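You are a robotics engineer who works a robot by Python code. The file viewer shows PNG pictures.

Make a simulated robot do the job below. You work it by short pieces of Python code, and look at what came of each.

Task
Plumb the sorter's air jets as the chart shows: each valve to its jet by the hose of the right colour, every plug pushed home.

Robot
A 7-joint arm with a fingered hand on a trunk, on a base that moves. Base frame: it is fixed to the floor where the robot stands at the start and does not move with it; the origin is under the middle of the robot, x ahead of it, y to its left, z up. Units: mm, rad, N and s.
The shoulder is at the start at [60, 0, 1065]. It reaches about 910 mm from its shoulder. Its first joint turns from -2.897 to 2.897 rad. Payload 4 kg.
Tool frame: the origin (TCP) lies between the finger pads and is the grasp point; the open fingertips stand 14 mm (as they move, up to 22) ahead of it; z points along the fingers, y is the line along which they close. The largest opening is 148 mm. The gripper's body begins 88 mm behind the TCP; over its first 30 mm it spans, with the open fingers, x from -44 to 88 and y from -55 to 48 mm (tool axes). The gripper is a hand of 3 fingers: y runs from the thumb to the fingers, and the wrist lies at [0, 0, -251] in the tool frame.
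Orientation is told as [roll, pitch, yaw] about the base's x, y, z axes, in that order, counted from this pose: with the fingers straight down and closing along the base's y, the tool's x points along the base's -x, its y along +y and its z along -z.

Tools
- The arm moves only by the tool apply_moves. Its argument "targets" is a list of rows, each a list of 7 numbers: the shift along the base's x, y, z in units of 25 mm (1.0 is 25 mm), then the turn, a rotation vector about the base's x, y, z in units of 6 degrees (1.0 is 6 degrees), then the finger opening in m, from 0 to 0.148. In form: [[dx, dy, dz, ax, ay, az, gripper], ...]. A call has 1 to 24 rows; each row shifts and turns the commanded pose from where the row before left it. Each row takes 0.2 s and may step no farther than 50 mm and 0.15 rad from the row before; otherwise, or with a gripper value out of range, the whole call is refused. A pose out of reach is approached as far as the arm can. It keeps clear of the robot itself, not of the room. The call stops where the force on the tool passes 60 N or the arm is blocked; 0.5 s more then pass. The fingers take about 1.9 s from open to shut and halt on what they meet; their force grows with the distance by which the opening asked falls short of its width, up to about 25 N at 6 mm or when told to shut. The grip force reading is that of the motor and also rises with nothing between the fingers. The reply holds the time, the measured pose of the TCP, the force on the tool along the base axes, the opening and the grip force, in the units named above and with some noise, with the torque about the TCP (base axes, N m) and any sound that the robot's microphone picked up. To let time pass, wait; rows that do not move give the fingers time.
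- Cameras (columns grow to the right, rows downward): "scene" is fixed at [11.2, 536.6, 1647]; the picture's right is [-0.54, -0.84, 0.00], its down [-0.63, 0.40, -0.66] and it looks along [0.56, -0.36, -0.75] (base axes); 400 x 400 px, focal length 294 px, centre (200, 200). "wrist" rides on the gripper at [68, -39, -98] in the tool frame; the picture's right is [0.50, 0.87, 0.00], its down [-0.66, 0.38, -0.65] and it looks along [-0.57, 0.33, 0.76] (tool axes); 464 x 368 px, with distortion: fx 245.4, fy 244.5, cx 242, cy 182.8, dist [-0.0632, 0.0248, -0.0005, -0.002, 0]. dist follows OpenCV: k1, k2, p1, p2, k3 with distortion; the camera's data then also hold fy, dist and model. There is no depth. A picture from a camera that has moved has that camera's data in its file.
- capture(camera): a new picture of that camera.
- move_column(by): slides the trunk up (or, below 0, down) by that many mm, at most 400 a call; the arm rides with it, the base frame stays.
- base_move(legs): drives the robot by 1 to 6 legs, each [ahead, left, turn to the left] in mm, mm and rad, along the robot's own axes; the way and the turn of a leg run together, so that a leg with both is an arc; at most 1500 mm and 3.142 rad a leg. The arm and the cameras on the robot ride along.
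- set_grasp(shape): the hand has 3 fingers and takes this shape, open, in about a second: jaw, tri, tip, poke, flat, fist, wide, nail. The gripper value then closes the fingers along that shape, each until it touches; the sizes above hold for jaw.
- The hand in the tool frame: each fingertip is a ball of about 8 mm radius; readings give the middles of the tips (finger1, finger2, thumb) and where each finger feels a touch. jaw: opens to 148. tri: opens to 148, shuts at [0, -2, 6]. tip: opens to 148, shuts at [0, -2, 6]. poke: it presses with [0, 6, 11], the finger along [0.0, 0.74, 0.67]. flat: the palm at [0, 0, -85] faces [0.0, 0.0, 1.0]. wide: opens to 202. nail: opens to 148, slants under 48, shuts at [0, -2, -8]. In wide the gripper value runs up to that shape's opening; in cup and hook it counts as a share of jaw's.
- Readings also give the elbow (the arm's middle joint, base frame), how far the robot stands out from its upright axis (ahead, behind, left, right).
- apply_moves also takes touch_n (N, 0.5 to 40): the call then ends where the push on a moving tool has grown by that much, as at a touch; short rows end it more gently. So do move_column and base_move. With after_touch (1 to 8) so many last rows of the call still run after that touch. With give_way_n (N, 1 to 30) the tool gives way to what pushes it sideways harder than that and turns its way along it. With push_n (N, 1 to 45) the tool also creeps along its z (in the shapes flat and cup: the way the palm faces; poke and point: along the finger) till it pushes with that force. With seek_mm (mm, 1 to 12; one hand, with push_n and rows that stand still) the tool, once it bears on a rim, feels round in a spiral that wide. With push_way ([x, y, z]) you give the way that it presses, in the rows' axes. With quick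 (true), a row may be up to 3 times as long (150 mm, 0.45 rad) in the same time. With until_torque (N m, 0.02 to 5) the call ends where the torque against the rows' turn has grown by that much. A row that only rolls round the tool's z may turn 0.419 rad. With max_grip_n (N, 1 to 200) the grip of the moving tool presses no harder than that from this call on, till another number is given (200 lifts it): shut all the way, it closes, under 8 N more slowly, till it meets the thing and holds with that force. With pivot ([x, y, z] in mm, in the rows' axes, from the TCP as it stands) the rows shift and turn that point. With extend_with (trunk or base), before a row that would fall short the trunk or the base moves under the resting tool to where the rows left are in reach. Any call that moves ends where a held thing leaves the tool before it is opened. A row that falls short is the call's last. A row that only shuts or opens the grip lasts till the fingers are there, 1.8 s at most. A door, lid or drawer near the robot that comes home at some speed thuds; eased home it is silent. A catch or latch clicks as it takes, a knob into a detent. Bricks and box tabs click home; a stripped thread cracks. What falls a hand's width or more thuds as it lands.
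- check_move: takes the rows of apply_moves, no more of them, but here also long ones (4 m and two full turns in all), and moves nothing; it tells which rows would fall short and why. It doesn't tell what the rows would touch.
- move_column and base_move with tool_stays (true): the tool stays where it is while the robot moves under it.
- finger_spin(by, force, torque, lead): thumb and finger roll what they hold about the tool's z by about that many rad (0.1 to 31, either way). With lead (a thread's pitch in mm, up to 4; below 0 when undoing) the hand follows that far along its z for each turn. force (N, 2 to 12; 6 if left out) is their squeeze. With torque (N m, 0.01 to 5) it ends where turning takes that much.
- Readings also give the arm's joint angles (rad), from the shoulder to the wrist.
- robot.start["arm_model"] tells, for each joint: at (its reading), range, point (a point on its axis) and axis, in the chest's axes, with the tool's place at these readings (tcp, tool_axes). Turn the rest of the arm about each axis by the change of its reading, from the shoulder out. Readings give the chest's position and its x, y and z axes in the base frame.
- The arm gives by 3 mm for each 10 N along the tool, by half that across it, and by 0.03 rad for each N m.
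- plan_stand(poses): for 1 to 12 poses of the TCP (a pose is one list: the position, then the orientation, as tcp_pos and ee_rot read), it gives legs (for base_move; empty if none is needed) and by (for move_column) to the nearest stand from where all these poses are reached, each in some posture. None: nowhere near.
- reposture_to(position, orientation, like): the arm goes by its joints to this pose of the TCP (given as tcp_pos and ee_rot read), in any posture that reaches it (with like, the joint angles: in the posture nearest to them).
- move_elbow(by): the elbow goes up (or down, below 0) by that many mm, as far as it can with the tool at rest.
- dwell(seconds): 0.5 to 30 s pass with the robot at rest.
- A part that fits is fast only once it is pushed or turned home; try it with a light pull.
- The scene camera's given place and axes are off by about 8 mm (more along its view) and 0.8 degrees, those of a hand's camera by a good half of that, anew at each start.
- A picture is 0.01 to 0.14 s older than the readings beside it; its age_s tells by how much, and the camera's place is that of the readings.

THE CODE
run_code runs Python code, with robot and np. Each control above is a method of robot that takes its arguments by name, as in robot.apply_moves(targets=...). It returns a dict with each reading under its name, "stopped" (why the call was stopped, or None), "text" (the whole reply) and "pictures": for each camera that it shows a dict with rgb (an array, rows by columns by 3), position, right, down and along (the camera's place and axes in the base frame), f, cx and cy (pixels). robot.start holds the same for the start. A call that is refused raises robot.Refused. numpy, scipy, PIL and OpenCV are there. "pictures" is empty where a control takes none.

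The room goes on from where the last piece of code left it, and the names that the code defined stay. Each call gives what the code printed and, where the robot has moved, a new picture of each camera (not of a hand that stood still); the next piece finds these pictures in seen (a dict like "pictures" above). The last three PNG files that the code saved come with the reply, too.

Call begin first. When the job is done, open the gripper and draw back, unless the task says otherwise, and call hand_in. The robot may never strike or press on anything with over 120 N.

Request:
begin()

```text
The code runs in /workdir/runs/start0.
clock: 0.0
tcp_pos: [288.2, -147.2, 1132.1]
ee_rot: [-0.001, -0.001, 0.0]
wrist_force: [-0.2, -0.1, 0.8]
wrist_torque: [0.02, -0.01, 0.03]
opening: 147.8
grasp_force: 0.2
shape: jaw
fingertips: [[71.2, 41.4, 5.7], [-70.3, 40.6, 6.7], [-0.2, -81.6, 6.2]]
joint angles: [0.34, -0.272, -0.178, 1.997, -0.049, 1.412, -2.075]
elbow: [5.7, 13.8, 1399.2]
trunk travel left (down, up): [-500.0, 90.0]
robot x, y, heading: [-0.4, -0.1, 0.001]
stands out: [372.0, 285.0, 328.0, 261.0]
chest position: [0.8, -0.2, 1064.1]
chest axes: [[1.0, 0.0, 0.0], [0.0, 1.0, 0.0], [0.0, 0.0, 1.0]]
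at 0 s; pictures: scene, wrist
```

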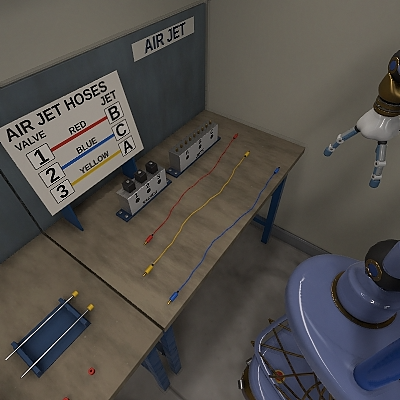

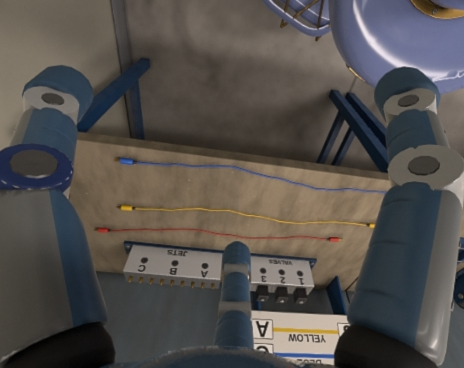

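```python
import cv2, json
from PIL import Image
print(robot.start.keys())
for k,v in robot.start.items():
    if k not in('pictures',): print(k, v)
for c,p in robot.start['pictures'].items():
    print(c,{k:v for k,v in p.items() if k!='rgb'})
def up(rgb,name,s=3,box=None):
    im=Image.fromarray(np.asarray(rgb).astype(np.uint8))
    if box: im=im.crop(box)
    im=im.resize((int(im.width*s),int(im.height*s)),Image.BICUBIC); im.save(name)
up(robot.start['pictures']['scene']['rgb'],'s.png',3)
up(robot.start['pictures']['wrist']['rgb'],'w.png',3)
```

```text
dict_keys(['stopped', 'text', 'clock', 'tcp_pos', 'ee_rot', 'wrist_force', 'wrist_torque', 'opening', 'grasp_force', 'shape', 'fingertips', 'joint angles', 'elbow', 'trunk travel left (down, up)', 'robot x, y, heading', 'stands out', 'chest position', 'chest axes', 'pictures', 'arm_model'])
stopped None
text clock: 0.0
tcp_pos: [288.2, -147.2, 1132.1]
ee_rot: [-0.001, -0.001, 0.0]
wrist_force: [-0.2, -0.1, 0.8]
wrist_torque: [0.02, -0.01, 0.03]
opening: 147.8
grasp_force: 0.2
shape: jaw
fingertips: [[71.2, 41.4, 5.7], [-70.3, 40.6, 6.7], [-0.2, -81.6, 6.2]]
joint angles: [0.34, -0.272, -0.178, 1.997, -0.049, 1.412, -2.075]
elbow: [5.7, 13.8, 1399.2]
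trunk travel left (down, up): [-500.0, 90.0]
robot x, y, heading: [-0.4, -0.1, 0.001]
stands out: [372.0, 285.0, 328.0, 261.0]
chest position: [0.8, -0.2, 1064.1]
chest axes: [[1.0, 0.0, 0.0], [0.0, 1.0, 0.0], [0.0, 0.0, 1.0]]
clock 0.0
tcp_pos [288.2, -147.2, 1132.1]
ee_rot [-0.001, -0.001, 0.0]
wrist_force [-0.2, -0.1, 0.8]
wrist_torque [0.02, -0.01, 0.03]
opening 147.8
grasp_force 0.2
shape jaw
fingertips [[71.2, 41.4, 5.7], [-70.3, 40.6, 6.7], [-0.2, -81.6, 6.2]]
joint angles [0.34, -0.272, -0.178, 1.997, -0.049, 1.412, -2.075]
elbow [5.7, 13.8, 1399.2]
trunk travel left (down, up) [-500.0, 90.0]
robot x, y, heading [-0.4, -0.1, 0.001]
stands out [372.0, 285.0, 328.0, 261.0]
chest position [0.8, -0.2, 1064.1]
chest axes [[1.0, 0.0, 0.0], [0.0, 1.0, 0.0], [0.0, 0.0, 1.0]]
arm_model {'at': [0.34016, -0.27157, -0.17802, 1.99718, -0.04817, 1.41197, -2.07502], 'range': [[-2.86234, 2.86234], [-1.46608, 2.05949], [-2.56563, 2.56563], [0.03491, 2.56563], [-2.86234, 2.86234], [-2.00713, 2.00713], [-3.00197, 3.00197]], 'point': [[60.0, 0.0, -161.7], [60.0, 0.0, 0.2], [34.5, 9.0, 97.5], [5.4, 12.4, 334.1], [99.1, -41.3, 353.7], [289.2, -146.2, 319.0], [289.2, -146.2, 249.0]], 'axis': [[0.0, 0.0, -1.0], [0.3337, 0.9427, 0.0], [-0.2529, 0.0895, 0.9634], [0.4892, 0.8709, 0.0475], [0.8646, -0.477, -0.1581], [0.4831, 0.8756, 0.0001], [0.0001, 0.0, -1.0]], 'slides': [False, False, False, False, False, False, False], 'tcp': [289.2, -146.2, 68.3], 'tool_axes': [[-1.0, -0.0001, -0.0001], [-0.0001, 1.0, 0.0], [0.0001, 0.0, -1.0]]}
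scene {'position': array([  11.2,  536.6, 1647. ]), 'right': array([-0.5366, -0.8439,  0.    ]), 'down': array([-0.6304,  0.4008, -0.6648]), 'along': array([ 0.561 , -0.3567, -0.747 ]), 'f': 294.1, 'cx': 200.0, 'cy': 200.0, 'age_s': 0.121}
wrist {'position': array([ 222.3, -186.5, 1231.1]), 'right': array([-5.007e-01,  8.656e-01, -6.000e-04]), 'down': array([0.6535, 0.3785, 0.6555]), 'along': array([ 0.5677,  0.3278, -0.7552]), 'f': 245.4, 'cx': 242.0, 'cy': 182.8, 'fy': 244.5, 'dist': array([-0.0632,  0.0248, -0.0005, -0.002 ,  0.    ]), 'model': 'radial', 'age_s': 0.119}
at 0 s; pictures: s.png, w.png
```

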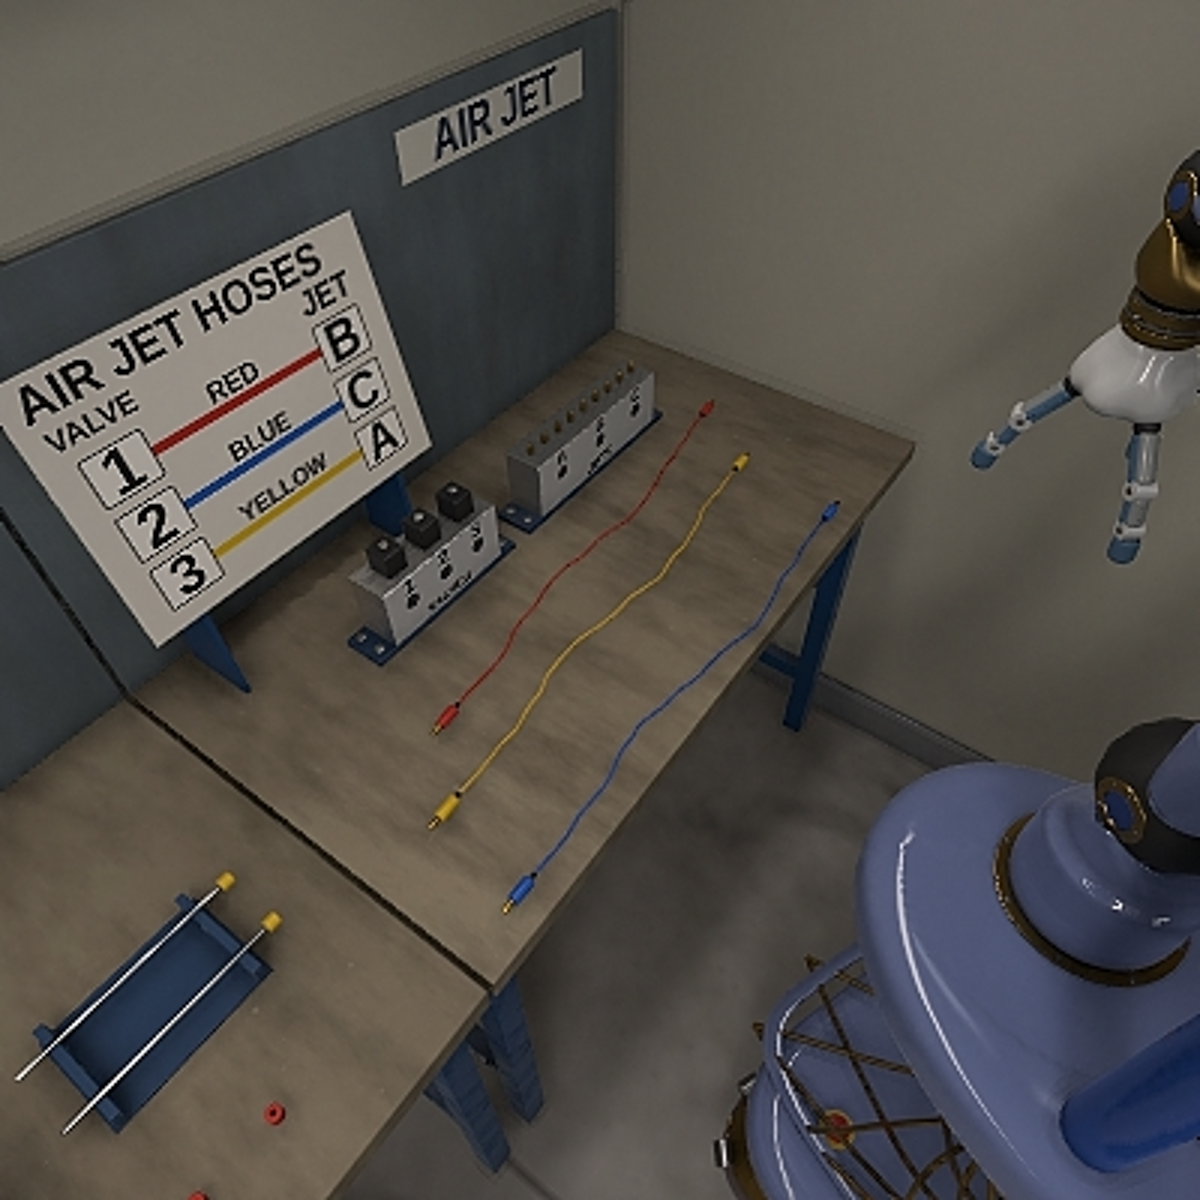

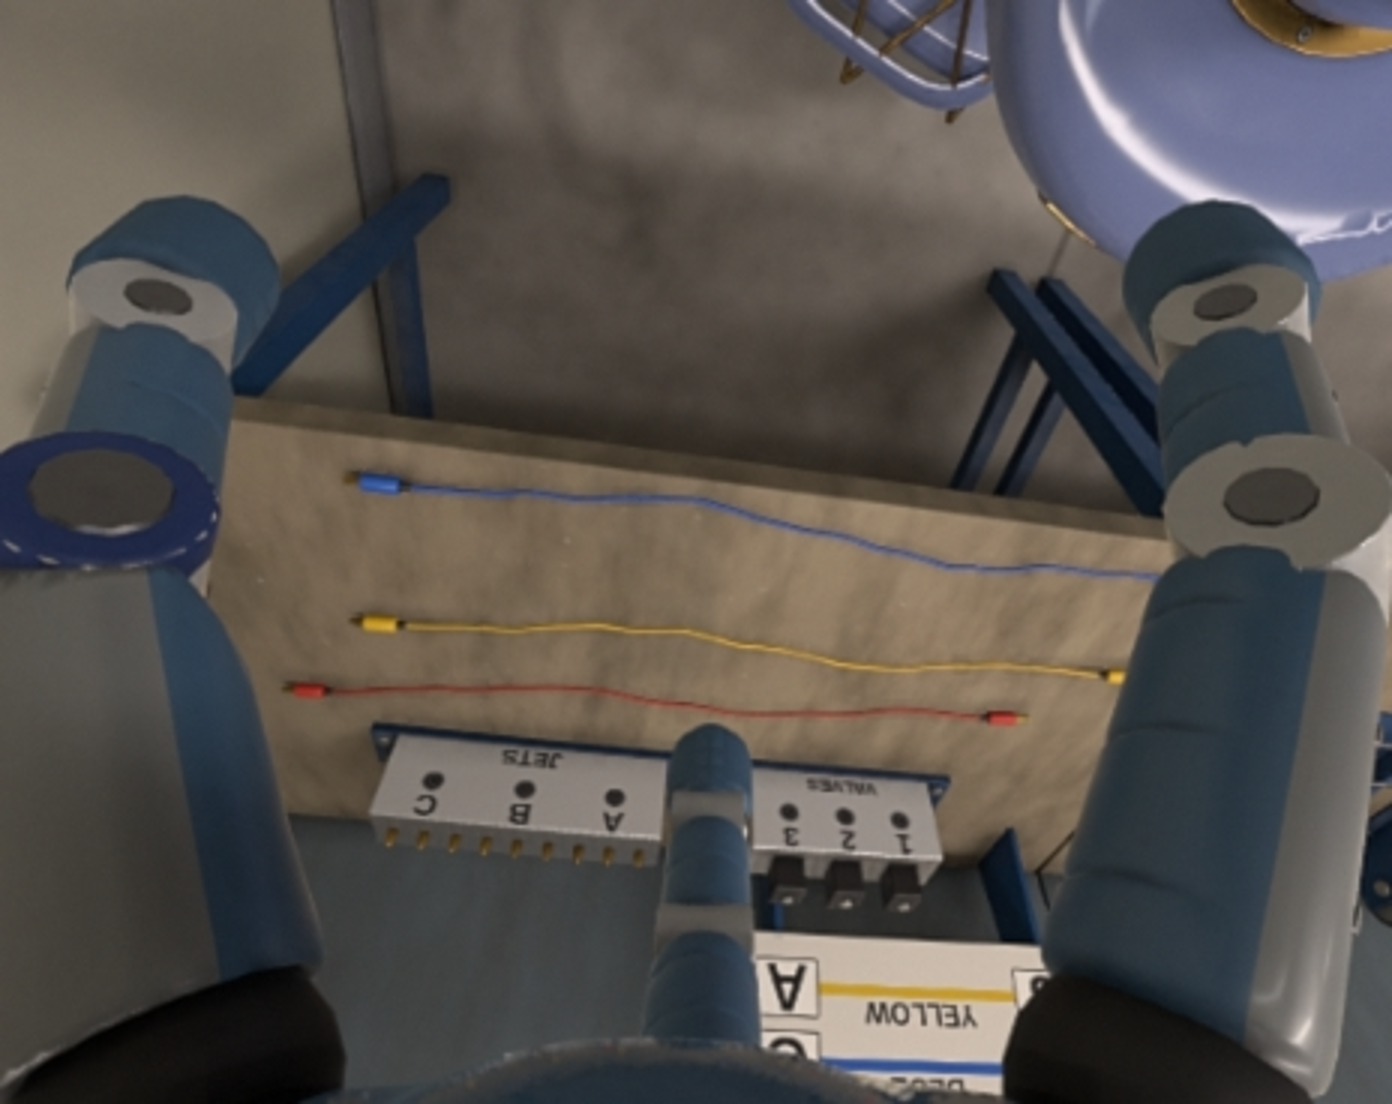

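```python
from scipy.spatial.transform import Rotation as Rot
np.set_printoptions(precision=2,suppress=True,linewidth=150)
def ray(p,u,v):
    if 'dist' in p:
        K=np.array([[p['f'],0,p['cx']],[0,p['fy'],p['cy']],[0,0,1.]])
        x,y=cv2.undistortPoints(np.array([[[u,v]]],float),K,np.array(p['dist'],float))[0,0]
    else:
        x,y=(u-p['cx'])/p['f'],(v-p['cy'])/p['f']
    d=x*np.array(p['right'])+y*np.array(p['down'])+np.array(p['along'])
    return np.array(p['position'],float),d/np.linalg.norm(d)
def proj(p,X):
    X=np.atleast_2d(X)-np.array(p['position'])
    c=np.stack([X@p['right'],X@p['down'],X@p['along']],1)
    x,y=c[:,0]/c[:,2],c[:,1]/c[:,2]
    if 'dist' in p:
        k1,k2,p1,p2,k3=p['dist']; r2=x*x+y*y; s=1+k1*r2+k2*r2*r2+k3*r2**3
        xd=x*s+2*p1*x*y+p2*(r2+2*x*x); yd=y*s+p1*(r2+2*y*y)+2*p2*x*y
        return np.stack([xd*p['f']+p['cx'],yd*p['fy']+p['cy']],1)
    return np.stack([x*p['f']+p['cx'],y*p['f']+p['cy']],1)
def tri(rays):
    A=np.zeros((3,3));b=np.zeros(3)
    for o,d in rays:
        M=np.eye(3)-np.outer(d,d);A+=M;b+=M@o
    X=np.linalg.solve(A,b)
    return X,[float(np.linalg.norm(np.cross(X-o,d))) for o,d in rays]
def onz(p,u,v,z):
    o,d=ray(p,u,v); return o+d*(z-o[2])/d[2]
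S0=robot.start['pictures']['scene'];W0=robot.start['pictures']['wrist']
pts={'redR':((707,408),(308,691)),'yelR':((741,461),(379,624)),'bluR':((830,511),(380,484)),'redL':((446,718),(1003,718)),
'1':((412,601),(899,820)),'2':((446,571),(845,816)),'3':((477,544),(789,812)),'A':((562,471),(615,797)),'B':((600,439),(525,789)),'C':((635,409),(433,780))}
for k,(a,b) in pts.items():
    X,e=tri([ray(S0,a[0]/3,a[1]/3),ray(W0,b[0]/3,b[1]/3)]);print(k,X,np.round(e,1))
```

```text
redR [ 928.83 -254.85  779.  ] [4. 4.]
yelR [ 790.71 -214.96  780.62] [3.5 3.5]
bluR [ 630.72 -250.12  782.74] [2.9 2.9]
redL [612.95 372.97 777.14] [6.8 6.8]
1 [757.37 341.31 829.91] [6.8 6.8]
2 [778.17 283.86 831.63] [5.7 5.7]
3 [800.71 227.72 831.46] [5.6 5.6]
A [866.09  57.74 831.62] [4.6 4.6]
B [897.99 -27.11 832.09] [4.6 4.6]
C [ 931.2  -112.29  831.76] [4.3 4.3]
at 0 s; pictures: none, as the robot has not moved
```

```python
def topview(p,z,x0,x1,y0,y1,res=1.0,grid=100):
    xs=np.arange(x1,x0,-res);ys=np.arange(y1,y0,-res)
    Xg,Yg=np.meshgrid(xs,ys,indexing='ij')
    P=np.stack([Xg.ravel(),Yg.ravel(),np.full(Xg.size,z)],1)
    uv=proj(p,P).astype(np.float32)
    dep=(P-p['position'])@p['along']; uv[dep<1]=-10
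    im=cv2.remap(np.asarray(p['rgb']).astype(np.uint8),uv[:,0].reshape(Xg.shape),uv[:,1].reshape(Xg.shape),cv2.INTER_CUBIC)
    im=np.ascontiguousarray(im)
    if grid:
        for x in np.arange(np.ceil(x0/grid)*grid,x1,grid):
            r=int((x1-x)/res);cv2.line(im,(0,r),(12,r),(255,255,255),1);cv2.putText(im,str(int(x)),(14,r+4),0,0.4,(255,255,255),1)
            for y in np.arange(np.ceil(y0/grid)*grid,y1,grid):
                c=int((y1-y)/res);cv2.drawMarker(im,(c,r),(0,255,0),cv2.MARKER_CROSS,6,1)
        for y in np.arange(np.ceil(y0/grid)*grid,y1,grid):
            c=int((y1-y)/res);cv2.putText(im,str(int(y)),(c-12,12),0,0.4,(255,255,255),1)
    return im
Image.fromarray(topview(S0,775,150,1200,-500,800)).save('top.png')
for sh in ['jaw','tip','nail','tri']:
    r=robot.set_grasp(shape=sh)
    for g in [0.06,0.04,0.03,0.02,0.01,0.0]:
        r=robot.apply_moves(targets=[[0,0,0,0,0,0,g]])
        print(sh,g,r['opening'],r['grasp_force'],r['fingertips'])
print(r['text'])
```

```text
jaw 0.06 59.0 0.1 [[32.1, 18.9, 6.4], [-32.1, 19.1, 5.6], [0.2, -37.7, 5.2]]
jaw 0.04 40.3 0.0 [[22.7, 13.0, 5.0], [-23.3, 13.1, 5.1], [1.1, -27.9, 6.3]]
jaw 0.03 28.0 0.1 [[18.8, 9.7, 6.0], [-18.1, 9.6, 6.2], [0.2, -21.7, 5.5]]
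jaw 0.02 19.3 0.1 [[12.4, 7.0, 3.9], [-11.9, 6.9, 3.9], [-0.7, -16.4, 5.4]]
jaw 0.01 11.2 0.0 [[5.8, 2.5, 2.6], [-5.1, 3.2, 3.0], [-1.3, -9.1, 2.7]]
jaw 0.0 0.0 24.6 [[4.8, 2.6, 5.9], [-4.9, 2.5, 5.6], [0.2, -6.2, 5.8]]
tip 0.06 58.6 0.1 [[30.7, 18.3, 5.0], [-31.1, 18.1, 5.4], [0.6, -37.4, 6.2]]
tip 0.04 39.9 0.1 [[24.1, 13.5, 4.6], [-24.0, 12.9, 4.8], [0.1, -26.7, 5.8]]
tip 0.03 30.0 0.1 [[19.1, 10.9, 4.9], [-19.2, 11.3, 5.7], [-0.1, -22.8, 5.9]]
tip 0.02 20.6 0.2 [[14.0, 7.6, 4.4], [-14.1, 7.6, 4.7], [0.0, -17.3, 4.9]]
tip 0.01 11.4 0.1 [[8.4, 4.7, 3.7], [-7.9, 4.5, 3.8], [0.1, -11.3, 4.9]]
tip 0.0 0.2 24.8 [[4.7, 2.6, 5.0], [-4.8, 3.1, 5.4], [-0.2, -3.9, 5.3]]
nail 0.06 58.8 0.1 [[25.2, 15.1, -3.1], [-23.8, 15.5, -2.5], [-0.3, -33.7, -1.2]]
nail 0.04 38.7 0.1 [[22.7, 13.2, -7.7], [-22.3, 13.3, -7.9], [0.3, -28.0, -7.9]]
nail 0.03 27.9 0.0 [[17.5, 9.8, -8.6], [-18.2, 9.7, -9.2], [-0.5, -21.8, -8.8]]
nail 0.02 19.7 0.1 [[15.2, 9.6, -9.9], [-15.6, 7.9, -8.9], [-0.3, -18.2, -8.7]]
nail 0.01 9.1 0.1 [[12.2, 8.2, -8.4], [-11.4, 6.0, -8.6], [0.3, -12.0, -8.4]]
nail 0.0 0.2 25.2 [[5.8, 3.3, -8.9], [-4.6, 3.7, -8.1], [0.1, -5.9, -9.4]]
tri 0.06 60.2 0.0 [[31.6, 18.9, 6.4], [-32.2, 19.4, 6.0], [-0.1, -38.8, 5.9]]
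tri 0.04 37.6 0.1 [[21.4, 12.9, 5.3], [-22.0, 12.4, 5.7], [-0.6, -27.1, 5.9]]
tri 0.03 30.9 0.0 [[18.8, 11.8, 5.4], [-20.0, 11.4, 6.0], [0.3, -23.3, 5.6]]
tri 0.02 19.6 0.0 [[15.1, 8.6, 4.9], [-13.6, 8.6, 4.9], [0.3, -17.0, 6.5]]
tri 0.01 10.8 0.1 [[6.3, 4.1, 3.8], [-5.7, 3.0, 3.8], [-0.6, -7.6, 3.2]]
tri 0.0 0.0 24.8 [[5.3, 3.3, 5.8], [-5.9, 2.4, 6.3], [0.2, -7.0, 5.5]]
clock: 35.1
tcp_pos: [288.2, -147.2, 1132.1]
ee_rot: [-0.001, -0.001, 0.0]
wrist_force: [-0.4, -0.5, -0.5]
mean force: [0.15, 0.24, 0.15]
wrist_torque: [0.03, -0.01, -0.01]
opening: 0.0
grasp_force: 24.8
shape: tri
fingertips: [[5.3, 3.3, 5.8], [-5.9, 2.4, 6.3], [0.2, -7.0, 5.5]]
joint angles: [0.34, -0.272, -0.178, 1.997, -0.049, 1.412, -2.075]
elbow: [5.7, 13.8, 1399.2]
joints allow a turn about the tool's z of: [6.283, -1.047]
trunk travel left (down, up): [-500.0, 90.0]
robot x, y, heading: [-0.4, -0.1, 0.001]
stands out: [340.0, 285.0, 328.0, 261.0]
chest position: [0.8, -0.2, 1064.1]
chest axes: [[1.0, 0.0, 0.0], [0.0, 1.0, 0.0], [0.0, 0.0, 1.0]]
at 35 s; pictures: scene, wrist, top.png
```

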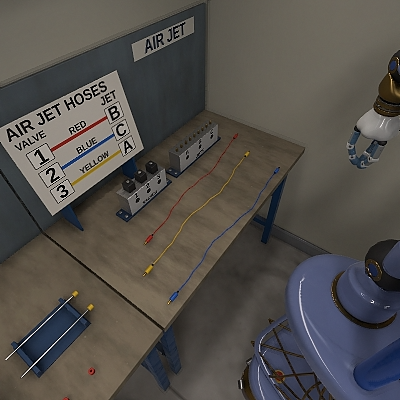

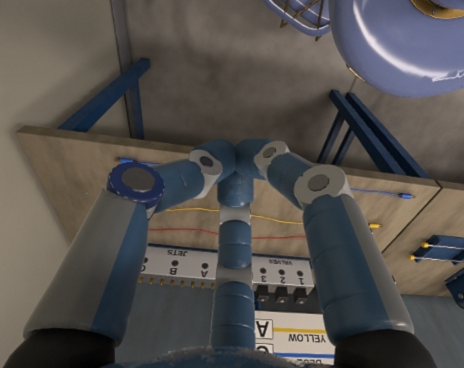

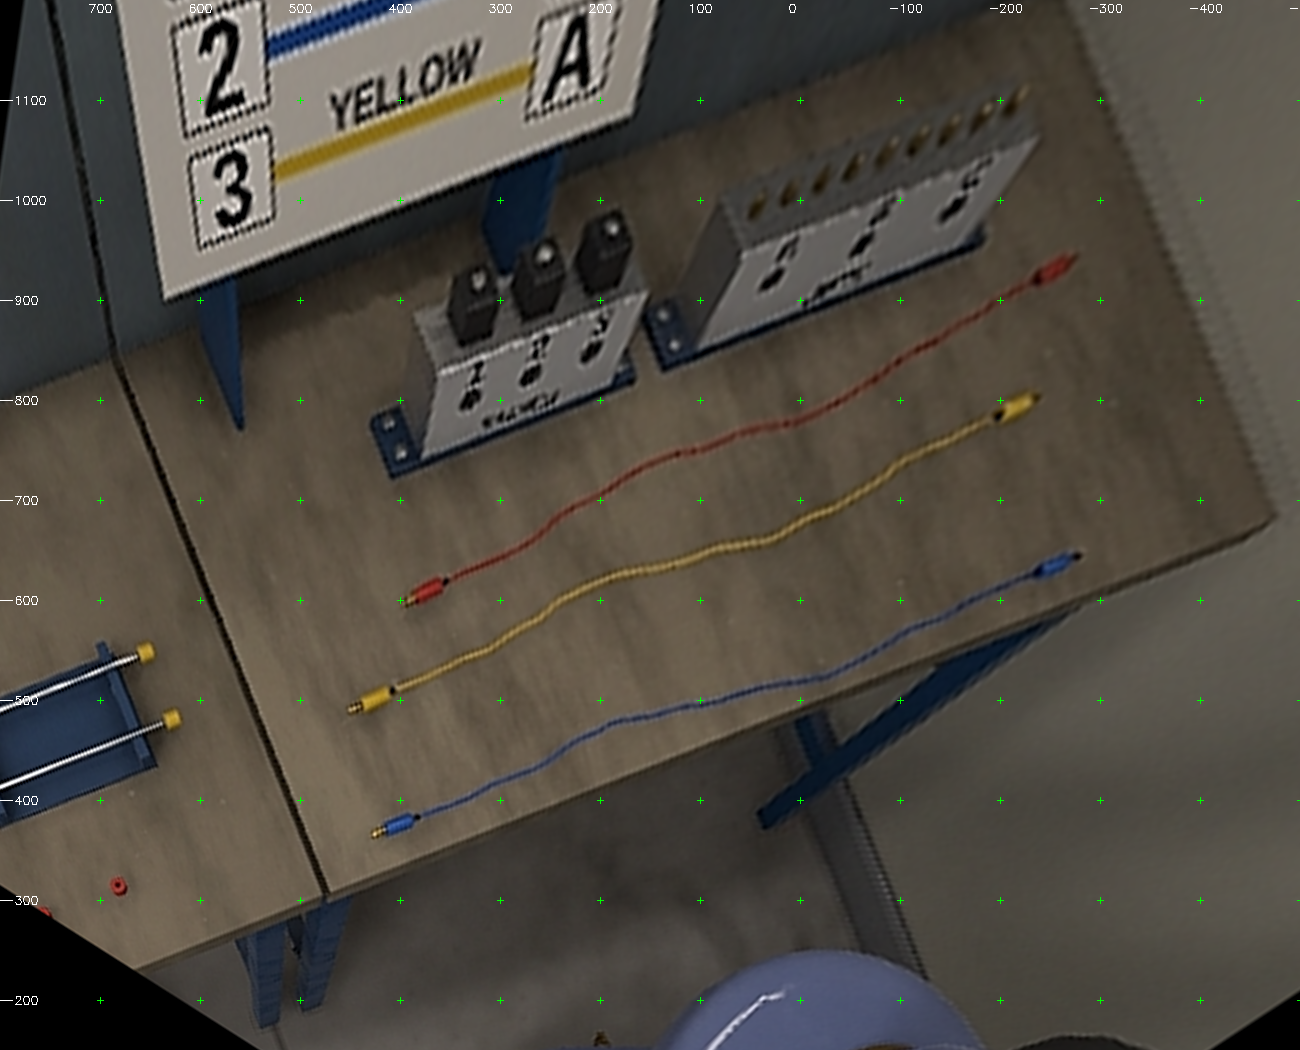

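```python
TH=np.radians(21.0)
nv=np.array([np.cos(TH),np.sin(TH),0]);tv=np.array([-np.sin(TH),np.cos(TH),0]);zv=np.array([0,0,1.])
def B(n,t,z): return n*nv+t*tv+z*zv
def NT(p): p=np.asarray(p,float); return np.array([p@nv,p@tv,p[2]])
R0=np.diag([-1.,1,-1])
def Rof(r): return Rot.from_euler('xyz',r['ee_rot']).as_matrix()@R0
def eul(R): return Rot.from_matrix(R@R0.T).as_euler('xyz')
last=r
def show(r):
    print('t',r['clock'],'stop',r['stopped'],'NT',NT(r['tcp_pos']),'rot',np.degrees(r['ee_rot']),'F(nt)',NT(r['wrist_force']),'T',r['wrist_torque'],'op',r['opening'],'gf',r['grasp_force'],'q',r['joint angles'])
    for l in r['text'].split('\n'):
        k=l.split(':')[0]
        if k not in ('clock','tcp_pos','ee_rot','wrist_force','wrist_torque','opening','grasp_force','shape','fingertips','joint angles','elbow','trunk travel left (down, up)','robot x, y, heading','stands out','chest position','chest axes',"joints allow a turn about the tool's z of"): print('   >',l)
r=robot.set_grasp(shape='jaw')
r=robot.base_move(legs=[[0,0,TH]]);last=r
print(r['text'])
```

```text
clock: 37.5
tcp_pos: [321.9, -35.5, 1132.6]
ee_rot: [-0.003, 0.0, 0.36]
wrist_force: [0.4, -0.9, 0.3]
wrist_torque: [0.0, 0.0, -0.01]
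opening: 146.9
grasp_force: 0.1
shape: jaw
fingertips: [[71.2, 40.8, 6.5], [-70.5, 41.1, 5.9], [0.1, -81.9, 6.4]]
joint angles: [0.34, -0.272, -0.178, 1.997, -0.049, 1.412, -2.073]
elbow: [-0.4, 13.4, 1399.6]
trunk travel left (down, up): [-500.0, 90.0]
robot x, y, heading: [-0.1, -2.6, 0.358]
stands out: [372.0, 320.0, 328.0, 309.0]
chest position: [0.6, -0.1, 1064.1]
chest axes: [[0.9361, 0.3517, 0.0001], [-0.3517, 0.9361, -0.0002], [-0.0002, 0.0001, 1.0]]
at 38 s; pictures: scene, wrist
```

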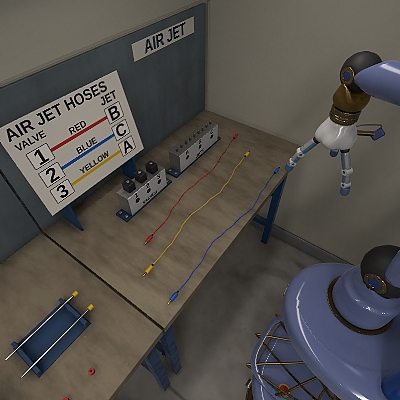

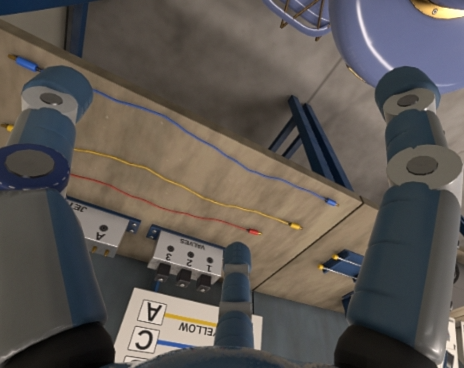

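```python
S=seen['scene'];W=seen['wrist']
up(S['rgb'],'s.png',4,(200,60,400,400))
# silhouette points of trunk disc (start picture, 3x)
sil=[(857,880),(865,830),(900,785),(950,765),(875,960),(920,1050),(980,1130)]
silw=[(990,60),(1010,130),(1060,210),(1130,255),(1330,275)]
for z in [600,700,750,800,850,900,950]:
    print(z,[int(np.hypot(*onz(S0,u/3,v/3,z)[:2])) for u,v in sil],[int(np.hypot(*onz(W0,u/3,v/3,z)[:2])) for u,v in silw])
print(robot.plan_stand(poses=[list(B(810,47,831))+[0,0,TH],list(B(810,-74,831))+[0,0,TH],list(B(706,129,785))+[0,0,TH+np.pi/2]])['text'])
```

```text
600 [235, 281, 326, 352, 165, 109, 104] [188, 223, 275, 320, 417]
700 [223, 254, 281, 293, 178, 145, 143] [193, 217, 251, 278, 339]
750 [222, 244, 262, 266, 188, 165, 163] [198, 216, 242, 261, 303]
800 [224, 238, 246, 243, 200, 184, 184] [204, 217, 235, 246, 270]
850 [229, 236, 235, 223, 214, 205, 204] [211, 220, 231, 236, 241]
900 [238, 238, 228, 208, 230, 225, 225] [219, 225, 230, 229, 218]
950 [249, 243, 226, 200, 247, 245, 245] [227, 231, 232, 226, 203]
legs: [[225.0, 0.0, 0.0]]
by: 0.0
at 38 s; pictures: scene, wrist, s.png
```

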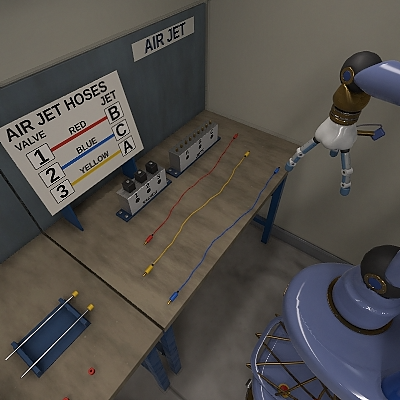

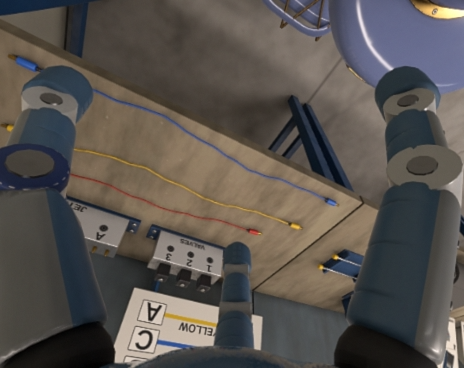

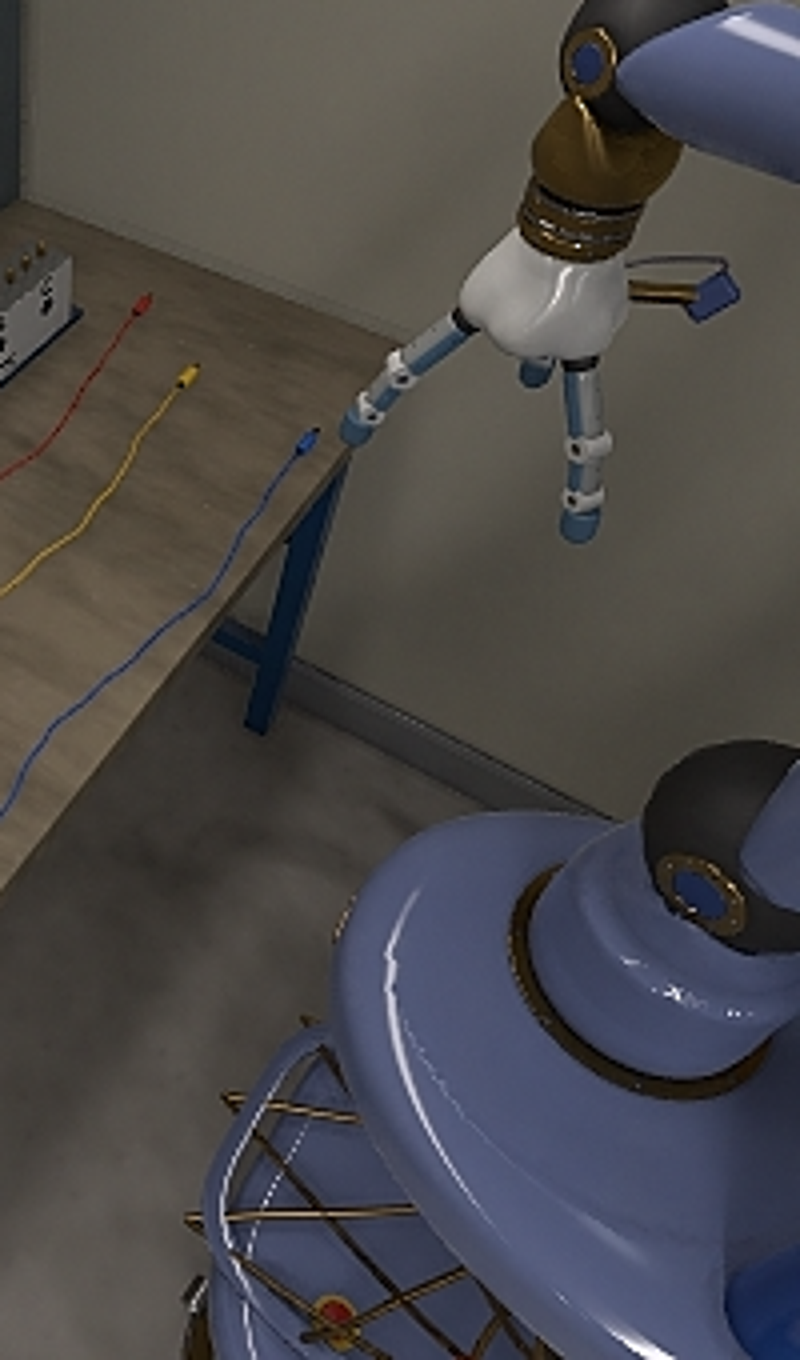

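```python
def do(r):
    global last
    last=r; return r
def rows_to(p,R=None,g=None,step=40,astep=0.13,start=None,nmin=1):
    p0=np.array(last['tcp_pos'],float) if start is None else start[0]
    Ra=Rof(last) if start is None else start[1]
    d=np.asarray(p,float)-p0
    w=np.zeros(3) if R is None else Rot.from_matrix(R@Ra.T).as_rotvec()
    n=int(max(nmin,np.ceil(np.linalg.norm(d)/step),np.ceil(np.linalg.norm(w)/astep)))
    return [list(d/n/25)+list(np.degrees(w)/n/6)+[g] for i in range(n)]
G=0.148
def goto(p,R=None,g=None,step=40,astep=0.13,nmin=1,**kw):
    global G
    if g is not None: G=g
    rows=rows_to(p,R,G,step,astep,nmin=nmin)
    for i in range(0,len(rows),24):
        r=do(robot.apply_moves(targets=rows[i:i+24],**kw))
        if r['stopped']: break
    return r
def Ryaw(deg,pitch=0):
    # yaw relative to bench normal; tool -x points along that direction
    return Rot.from_euler('z',TH+np.radians(deg)).as_matrix()@Rot.from_euler('y',np.radians(pitch)).as_matrix()@R0
def shift(d,g=None,n=1,**kw):
    global G
    if g is not None: G=g
    d=np.asarray(d,float)
    return do(robot.apply_moves(targets=[list(d/n/25)+[0,0,0,G]]*n,**kw))
def cap(c='wrist'):
    r=robot.capture(camera=c); return r['pictures'][c]
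r=do(robot.base_move(legs=[[180,-20,0.005]]));show(r);print(r['robot x, y, heading'],r['stands out'])
r=goto(B(640,60,1000),Ryaw(0));show(r)
```

```text
t 39.7 stop None NT [ 470.38 -167.6  1132.4 ] rot [ 0.   -0.06 20.74] F(nt) [-0.28  0.11 -0.2 ] T [0.02, 0.03, 0.02] op 146.9 gf 0.1 q [0.34, -0.272, -0.178, 1.997, -0.049, 1.412, -2.075]
[176.6, 43.7, 0.355] [372.0, 353.0, 328.0, 298.0]
t 42.3 stop None NT [ 642.29   58.4  1003.9 ] rot [-0.06  0.   20.68] F(nt) [-1.34  0.41  0.3 ] T [0.01, -0.02, 0.02] op 146.9 gf 0.0 q [-0.002, 0.227, 0.229, 1.874, -0.059, 1.047, -1.316]
at 42 s; pictures: scene, wrist
```

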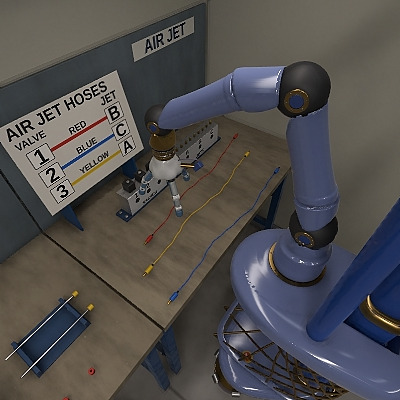

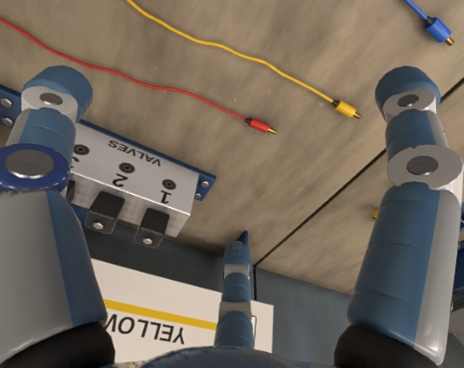

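```python
views={}
views['a']=seen['wrist']
r=goto(B(690,125,900),Ryaw(-30));show(r)
views['b']=cap()
r=goto(B(705,125,815),Ryaw(-30),step=20);show(r)
views['c']=cap()
up(views['b']['rgb'],'b.png',3);up(views['c']['rgb'],'c.png',3)
```

```text
t 43.6 stop None NT [689.49 125.55 899.6 ] rot [ 0.11  0.34 -8.77] F(nt) [ 0.63 -0.88  0.  ] T [0.02, -0.03, -0.01] op 146.9 gf 0.2 q [-0.211, 0.543, 0.141, 1.752, -0.091, 0.855, -0.663]
t 44.9 stop None NT [703.06 127.41 812.9 ] rot [-0.06 -0.17 -8.59] F(nt) [0.17 0.15 0.1 ] T [-0.01, 0.01, 0.0] op 146.9 gf 0.0 q [-0.229, 0.735, 0.117, 1.726, -0.129, 0.686, -0.642]
at 45 s; pictures: scene, wrist, b.png, c.png
```

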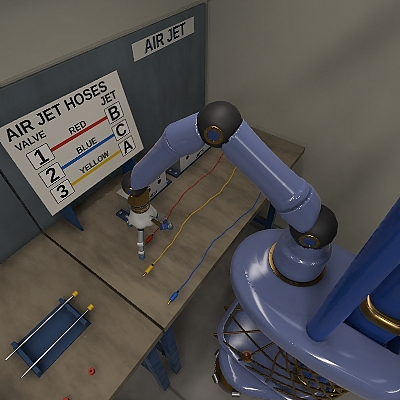

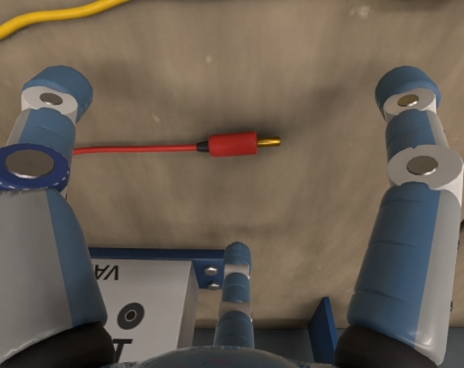

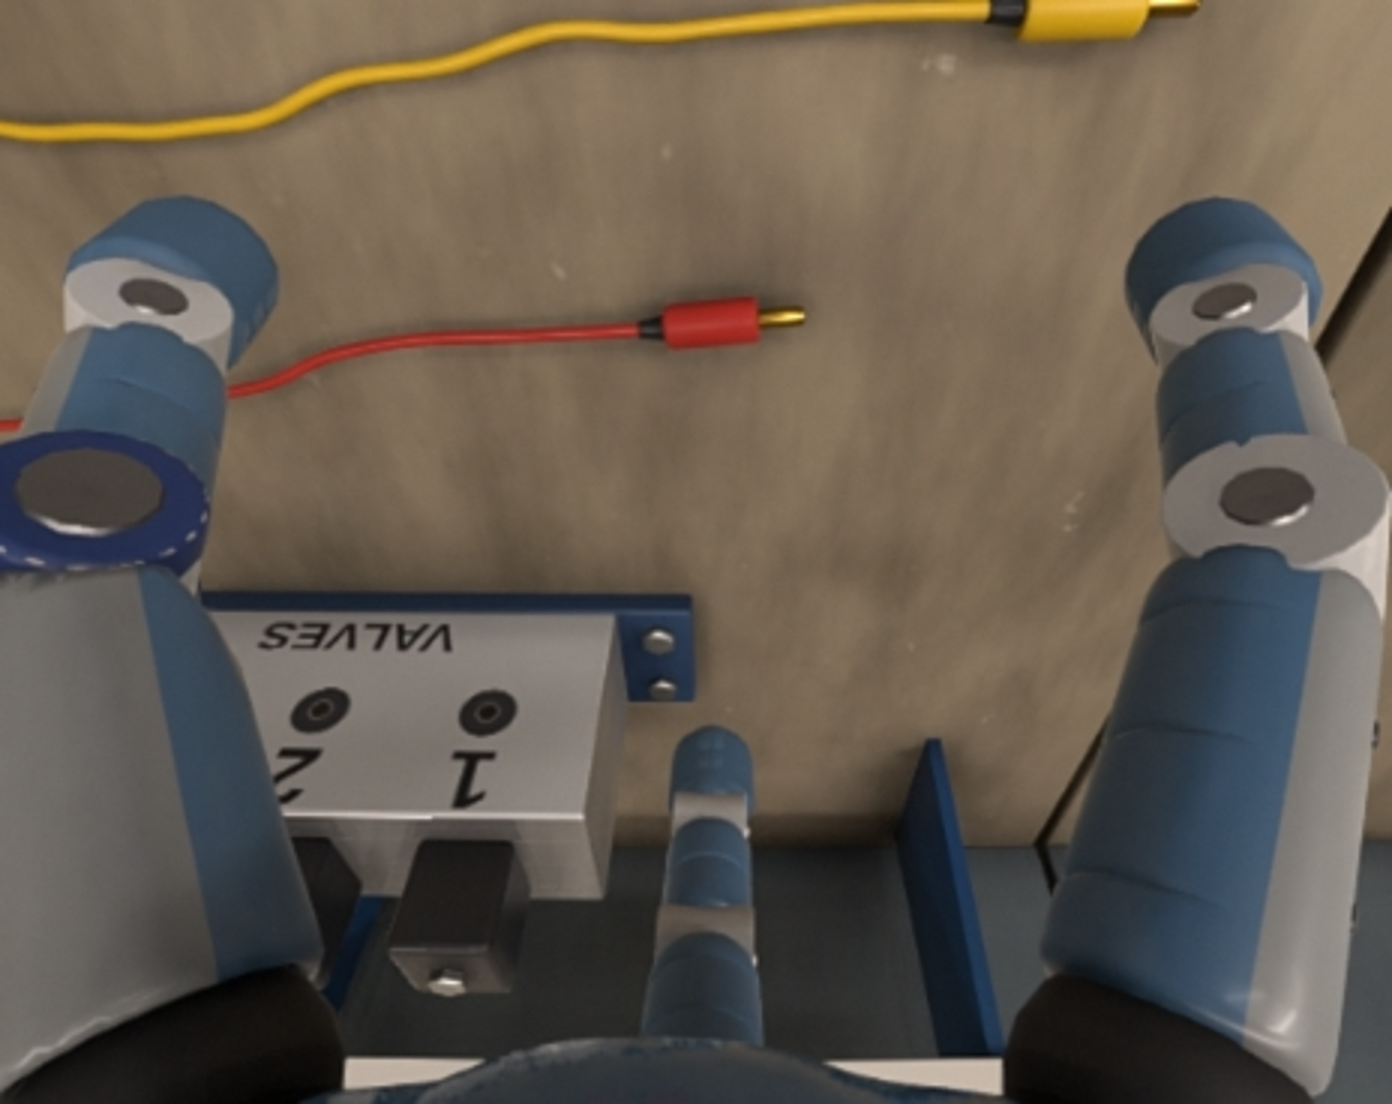

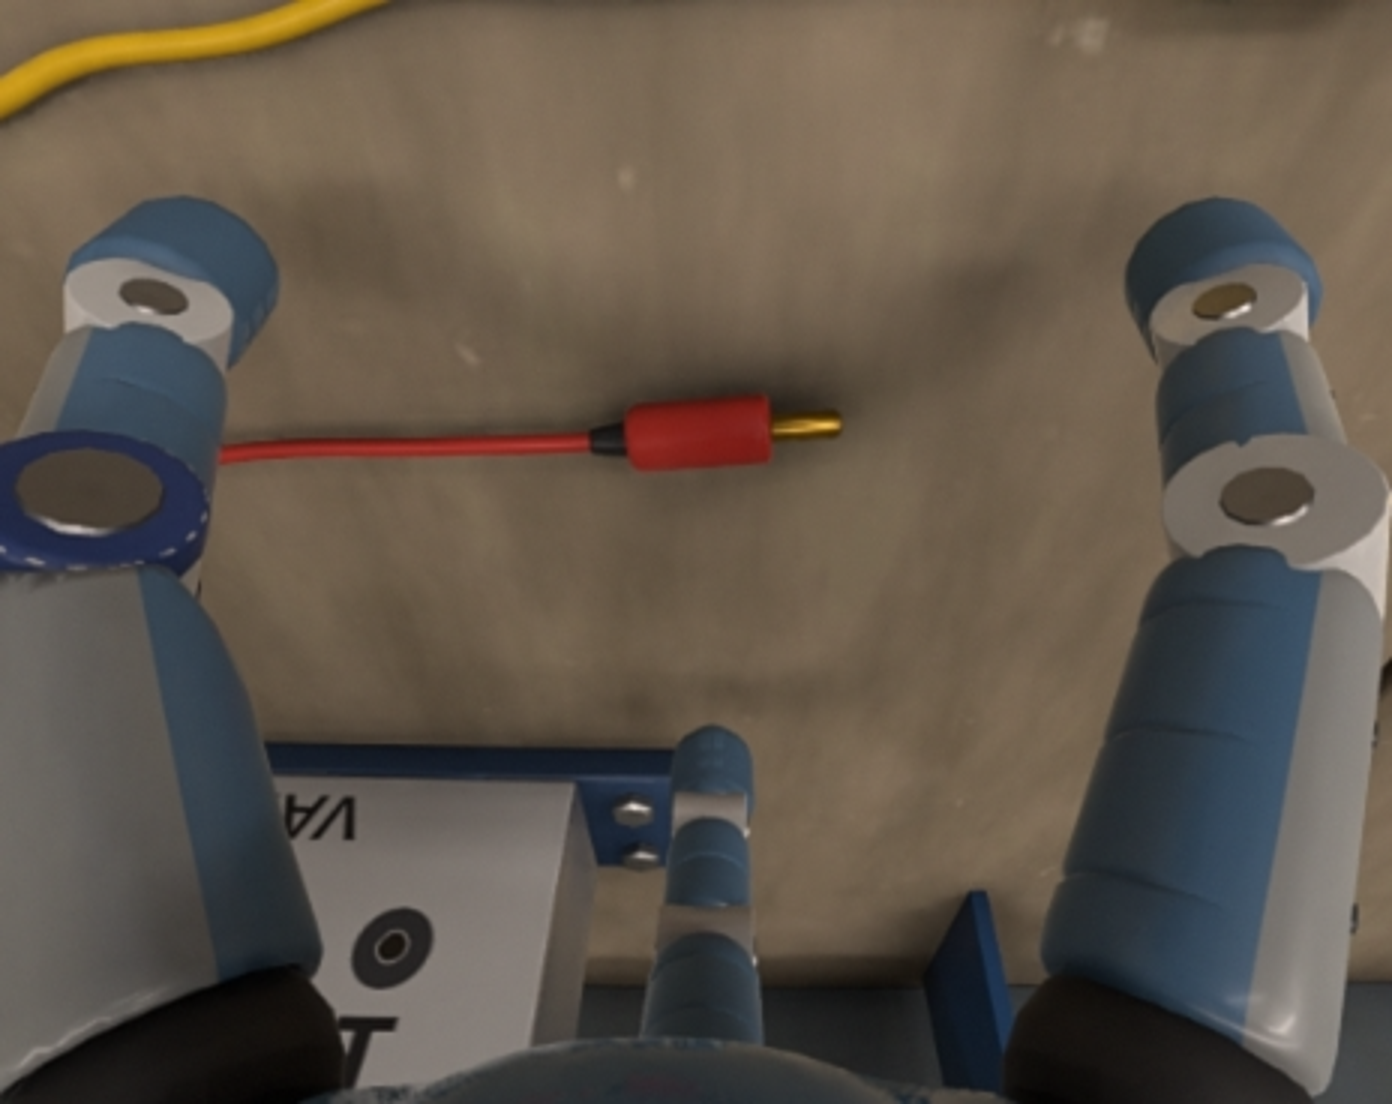

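```python
def T3(*obs,s=3):
    X,e=tri([ray(views[k],u/s,v/s) for k,u,v in obs]); return NT(X),np.round(e,1)
for nm,b,c in [('tip',(805,316),(842,424)),('front',(758,320),(771,429)),('rear',(664,326),(626,438)),('boot',(638,329),(590,441)),('sock1',(487,712),(392,947)),('bolt1',(658,640),(633,810)),('spot',(668,152),(626,177)),('spot2',(559,270),(466,351)),('blockbot',(617,615),(574,785))]:
    print(nm,*T3(('b',)+b,('c',)+c))
p=views['c']
for z in [778,780,782]:
    a=onz(p,700/3,400/3,z);print(z,NT(a),NT(onz(p,842/3,424/3,z)))
def ang(p,a,b):
    return np.arccos(ray(p,a[0]/3,a[1]/3)[1]@ray(p,b[0]/3,b[1]/3)[1])
D=np.linalg.norm(onz(p,700/3,433/3,780)-p['position'])
print(D,ang(p,(698,400),(701,467))*D,ang(p,(805,412),(806,438))*D,ang(p,(500,434),(500,452))*D)
up(p['rgb'],'c.png',10,(185,120,295,170))
up(p['rgb'],'c2.png',12,(105,290,155,340))
```

```text
tip [702.43 149.02 783.9 ] [0.1 0.1]
front [703.68 134.96 784.03] [0. 0.]
rear [704.55 106.58 786.41] [0.2 0.2]
boot [706.65  98.68 784.08] [0.1 0.1]
sock1 [826.82  40.43 837.1 ] [0.2 0.2]
bolt1 [841.35  97.36 789.05] [0. 0.]
spot [656.68 110.17 785.83] [0. 0.]
spot2 [690.94  75.27 776.55] [0.2 0.2]
blockbot [824.95  81.45 790.26] [0.4 0.4]
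778 [700.7  120.75 778.  ] [706.05 149.99 778.  ]
780 [699.57 120.83 780.  ] [704.83 149.62 780.  ]
782 [698.44 120.91 782.  ] [703.62 149.26 782.  ]
152.67658690376686 13.66036090219864 5.269672944335292 3.539669238335812
at 45 s; pictures: c.png, c2.png
```

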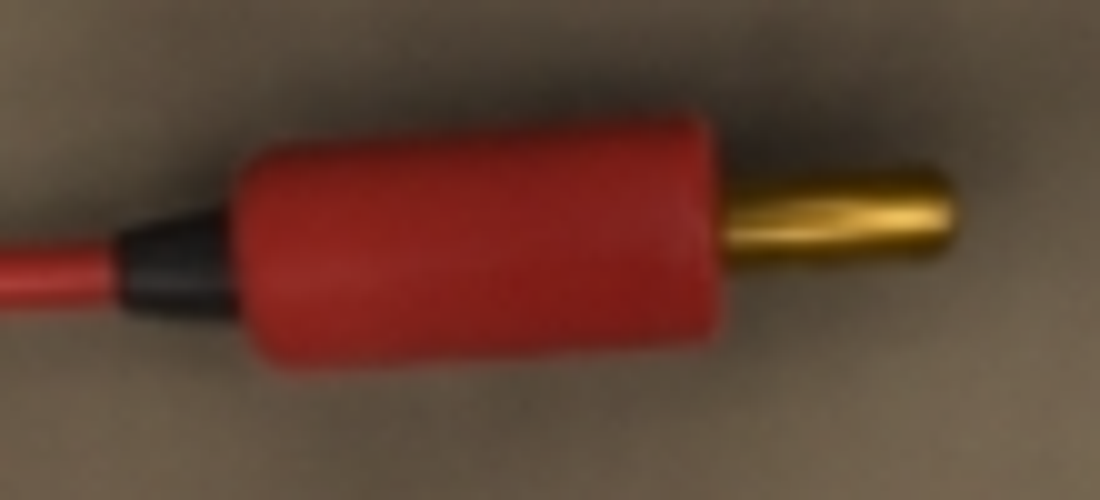

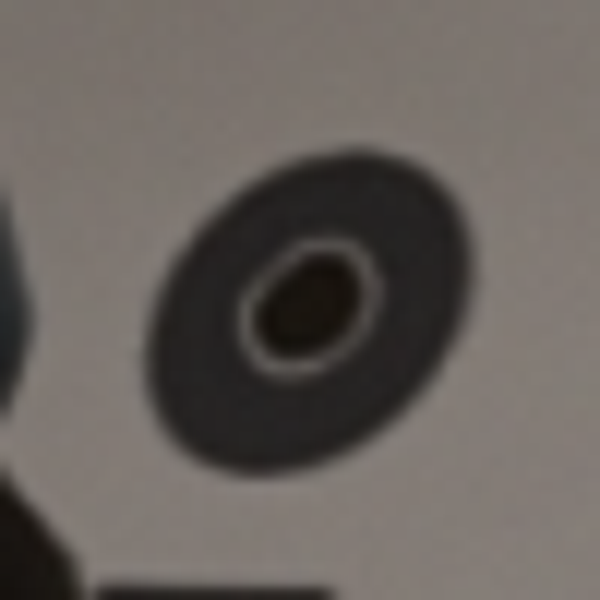

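```python
r=goto(B(660,125,900),Ryaw(-30));show(r)
ims=[]
for sh in ['jaw','tip','nail','poke']:
    r=do(robot.set_grasp(shape=sh))
    if sh!='poke':
        r=shift([0,0,0],g=0.017)
    print(sh,r['opening'],r['fingertips'])
    p=cap();views['sh_'+sh]=p;views['sh_'+sh]['r']=r;ims.append(np.asarray(p['rgb']))
im=np.vstack([np.hstack(ims[:2]),np.hstack(ims[2:])])
up(im,'sh.png',1.7)
r=do(robot.set_grasp(shape='jaw'));G=0.148
```

```text
t 45.9 stop None NT [660.21 123.5  899.3 ] rot [-0.06 -0.4  -9.17] F(nt) [ 0.32 -0.55  0.4 ] T [-0.02, 0.05, -0.02] op 146.9 gf 0.2 q [-0.222, 0.469, 0.147, 1.873, -0.098, 0.801, -0.63]
jaw 15.5 [[12.6, 8.1, 6.3], [-14.3, 8.5, 7.2], [-0.5, -16.6, 5.9]]
tip 17.5 [[8.2, 6.1, 2.3], [-9.2, 4.5, 3.3], [0.3, -14.7, 3.6]]
nail 16.6 [[13.1, 7.0, -8.8], [-13.3, 6.6, -9.2], [0.6, -18.3, -7.5]]
poke 0.0 [[14.7, 7.8, -30.1], [-14.7, 7.3, -28.8], [0.3, 3.8, 5.3]]
at 61 s; pictures: scene, wrist, sh.png
```

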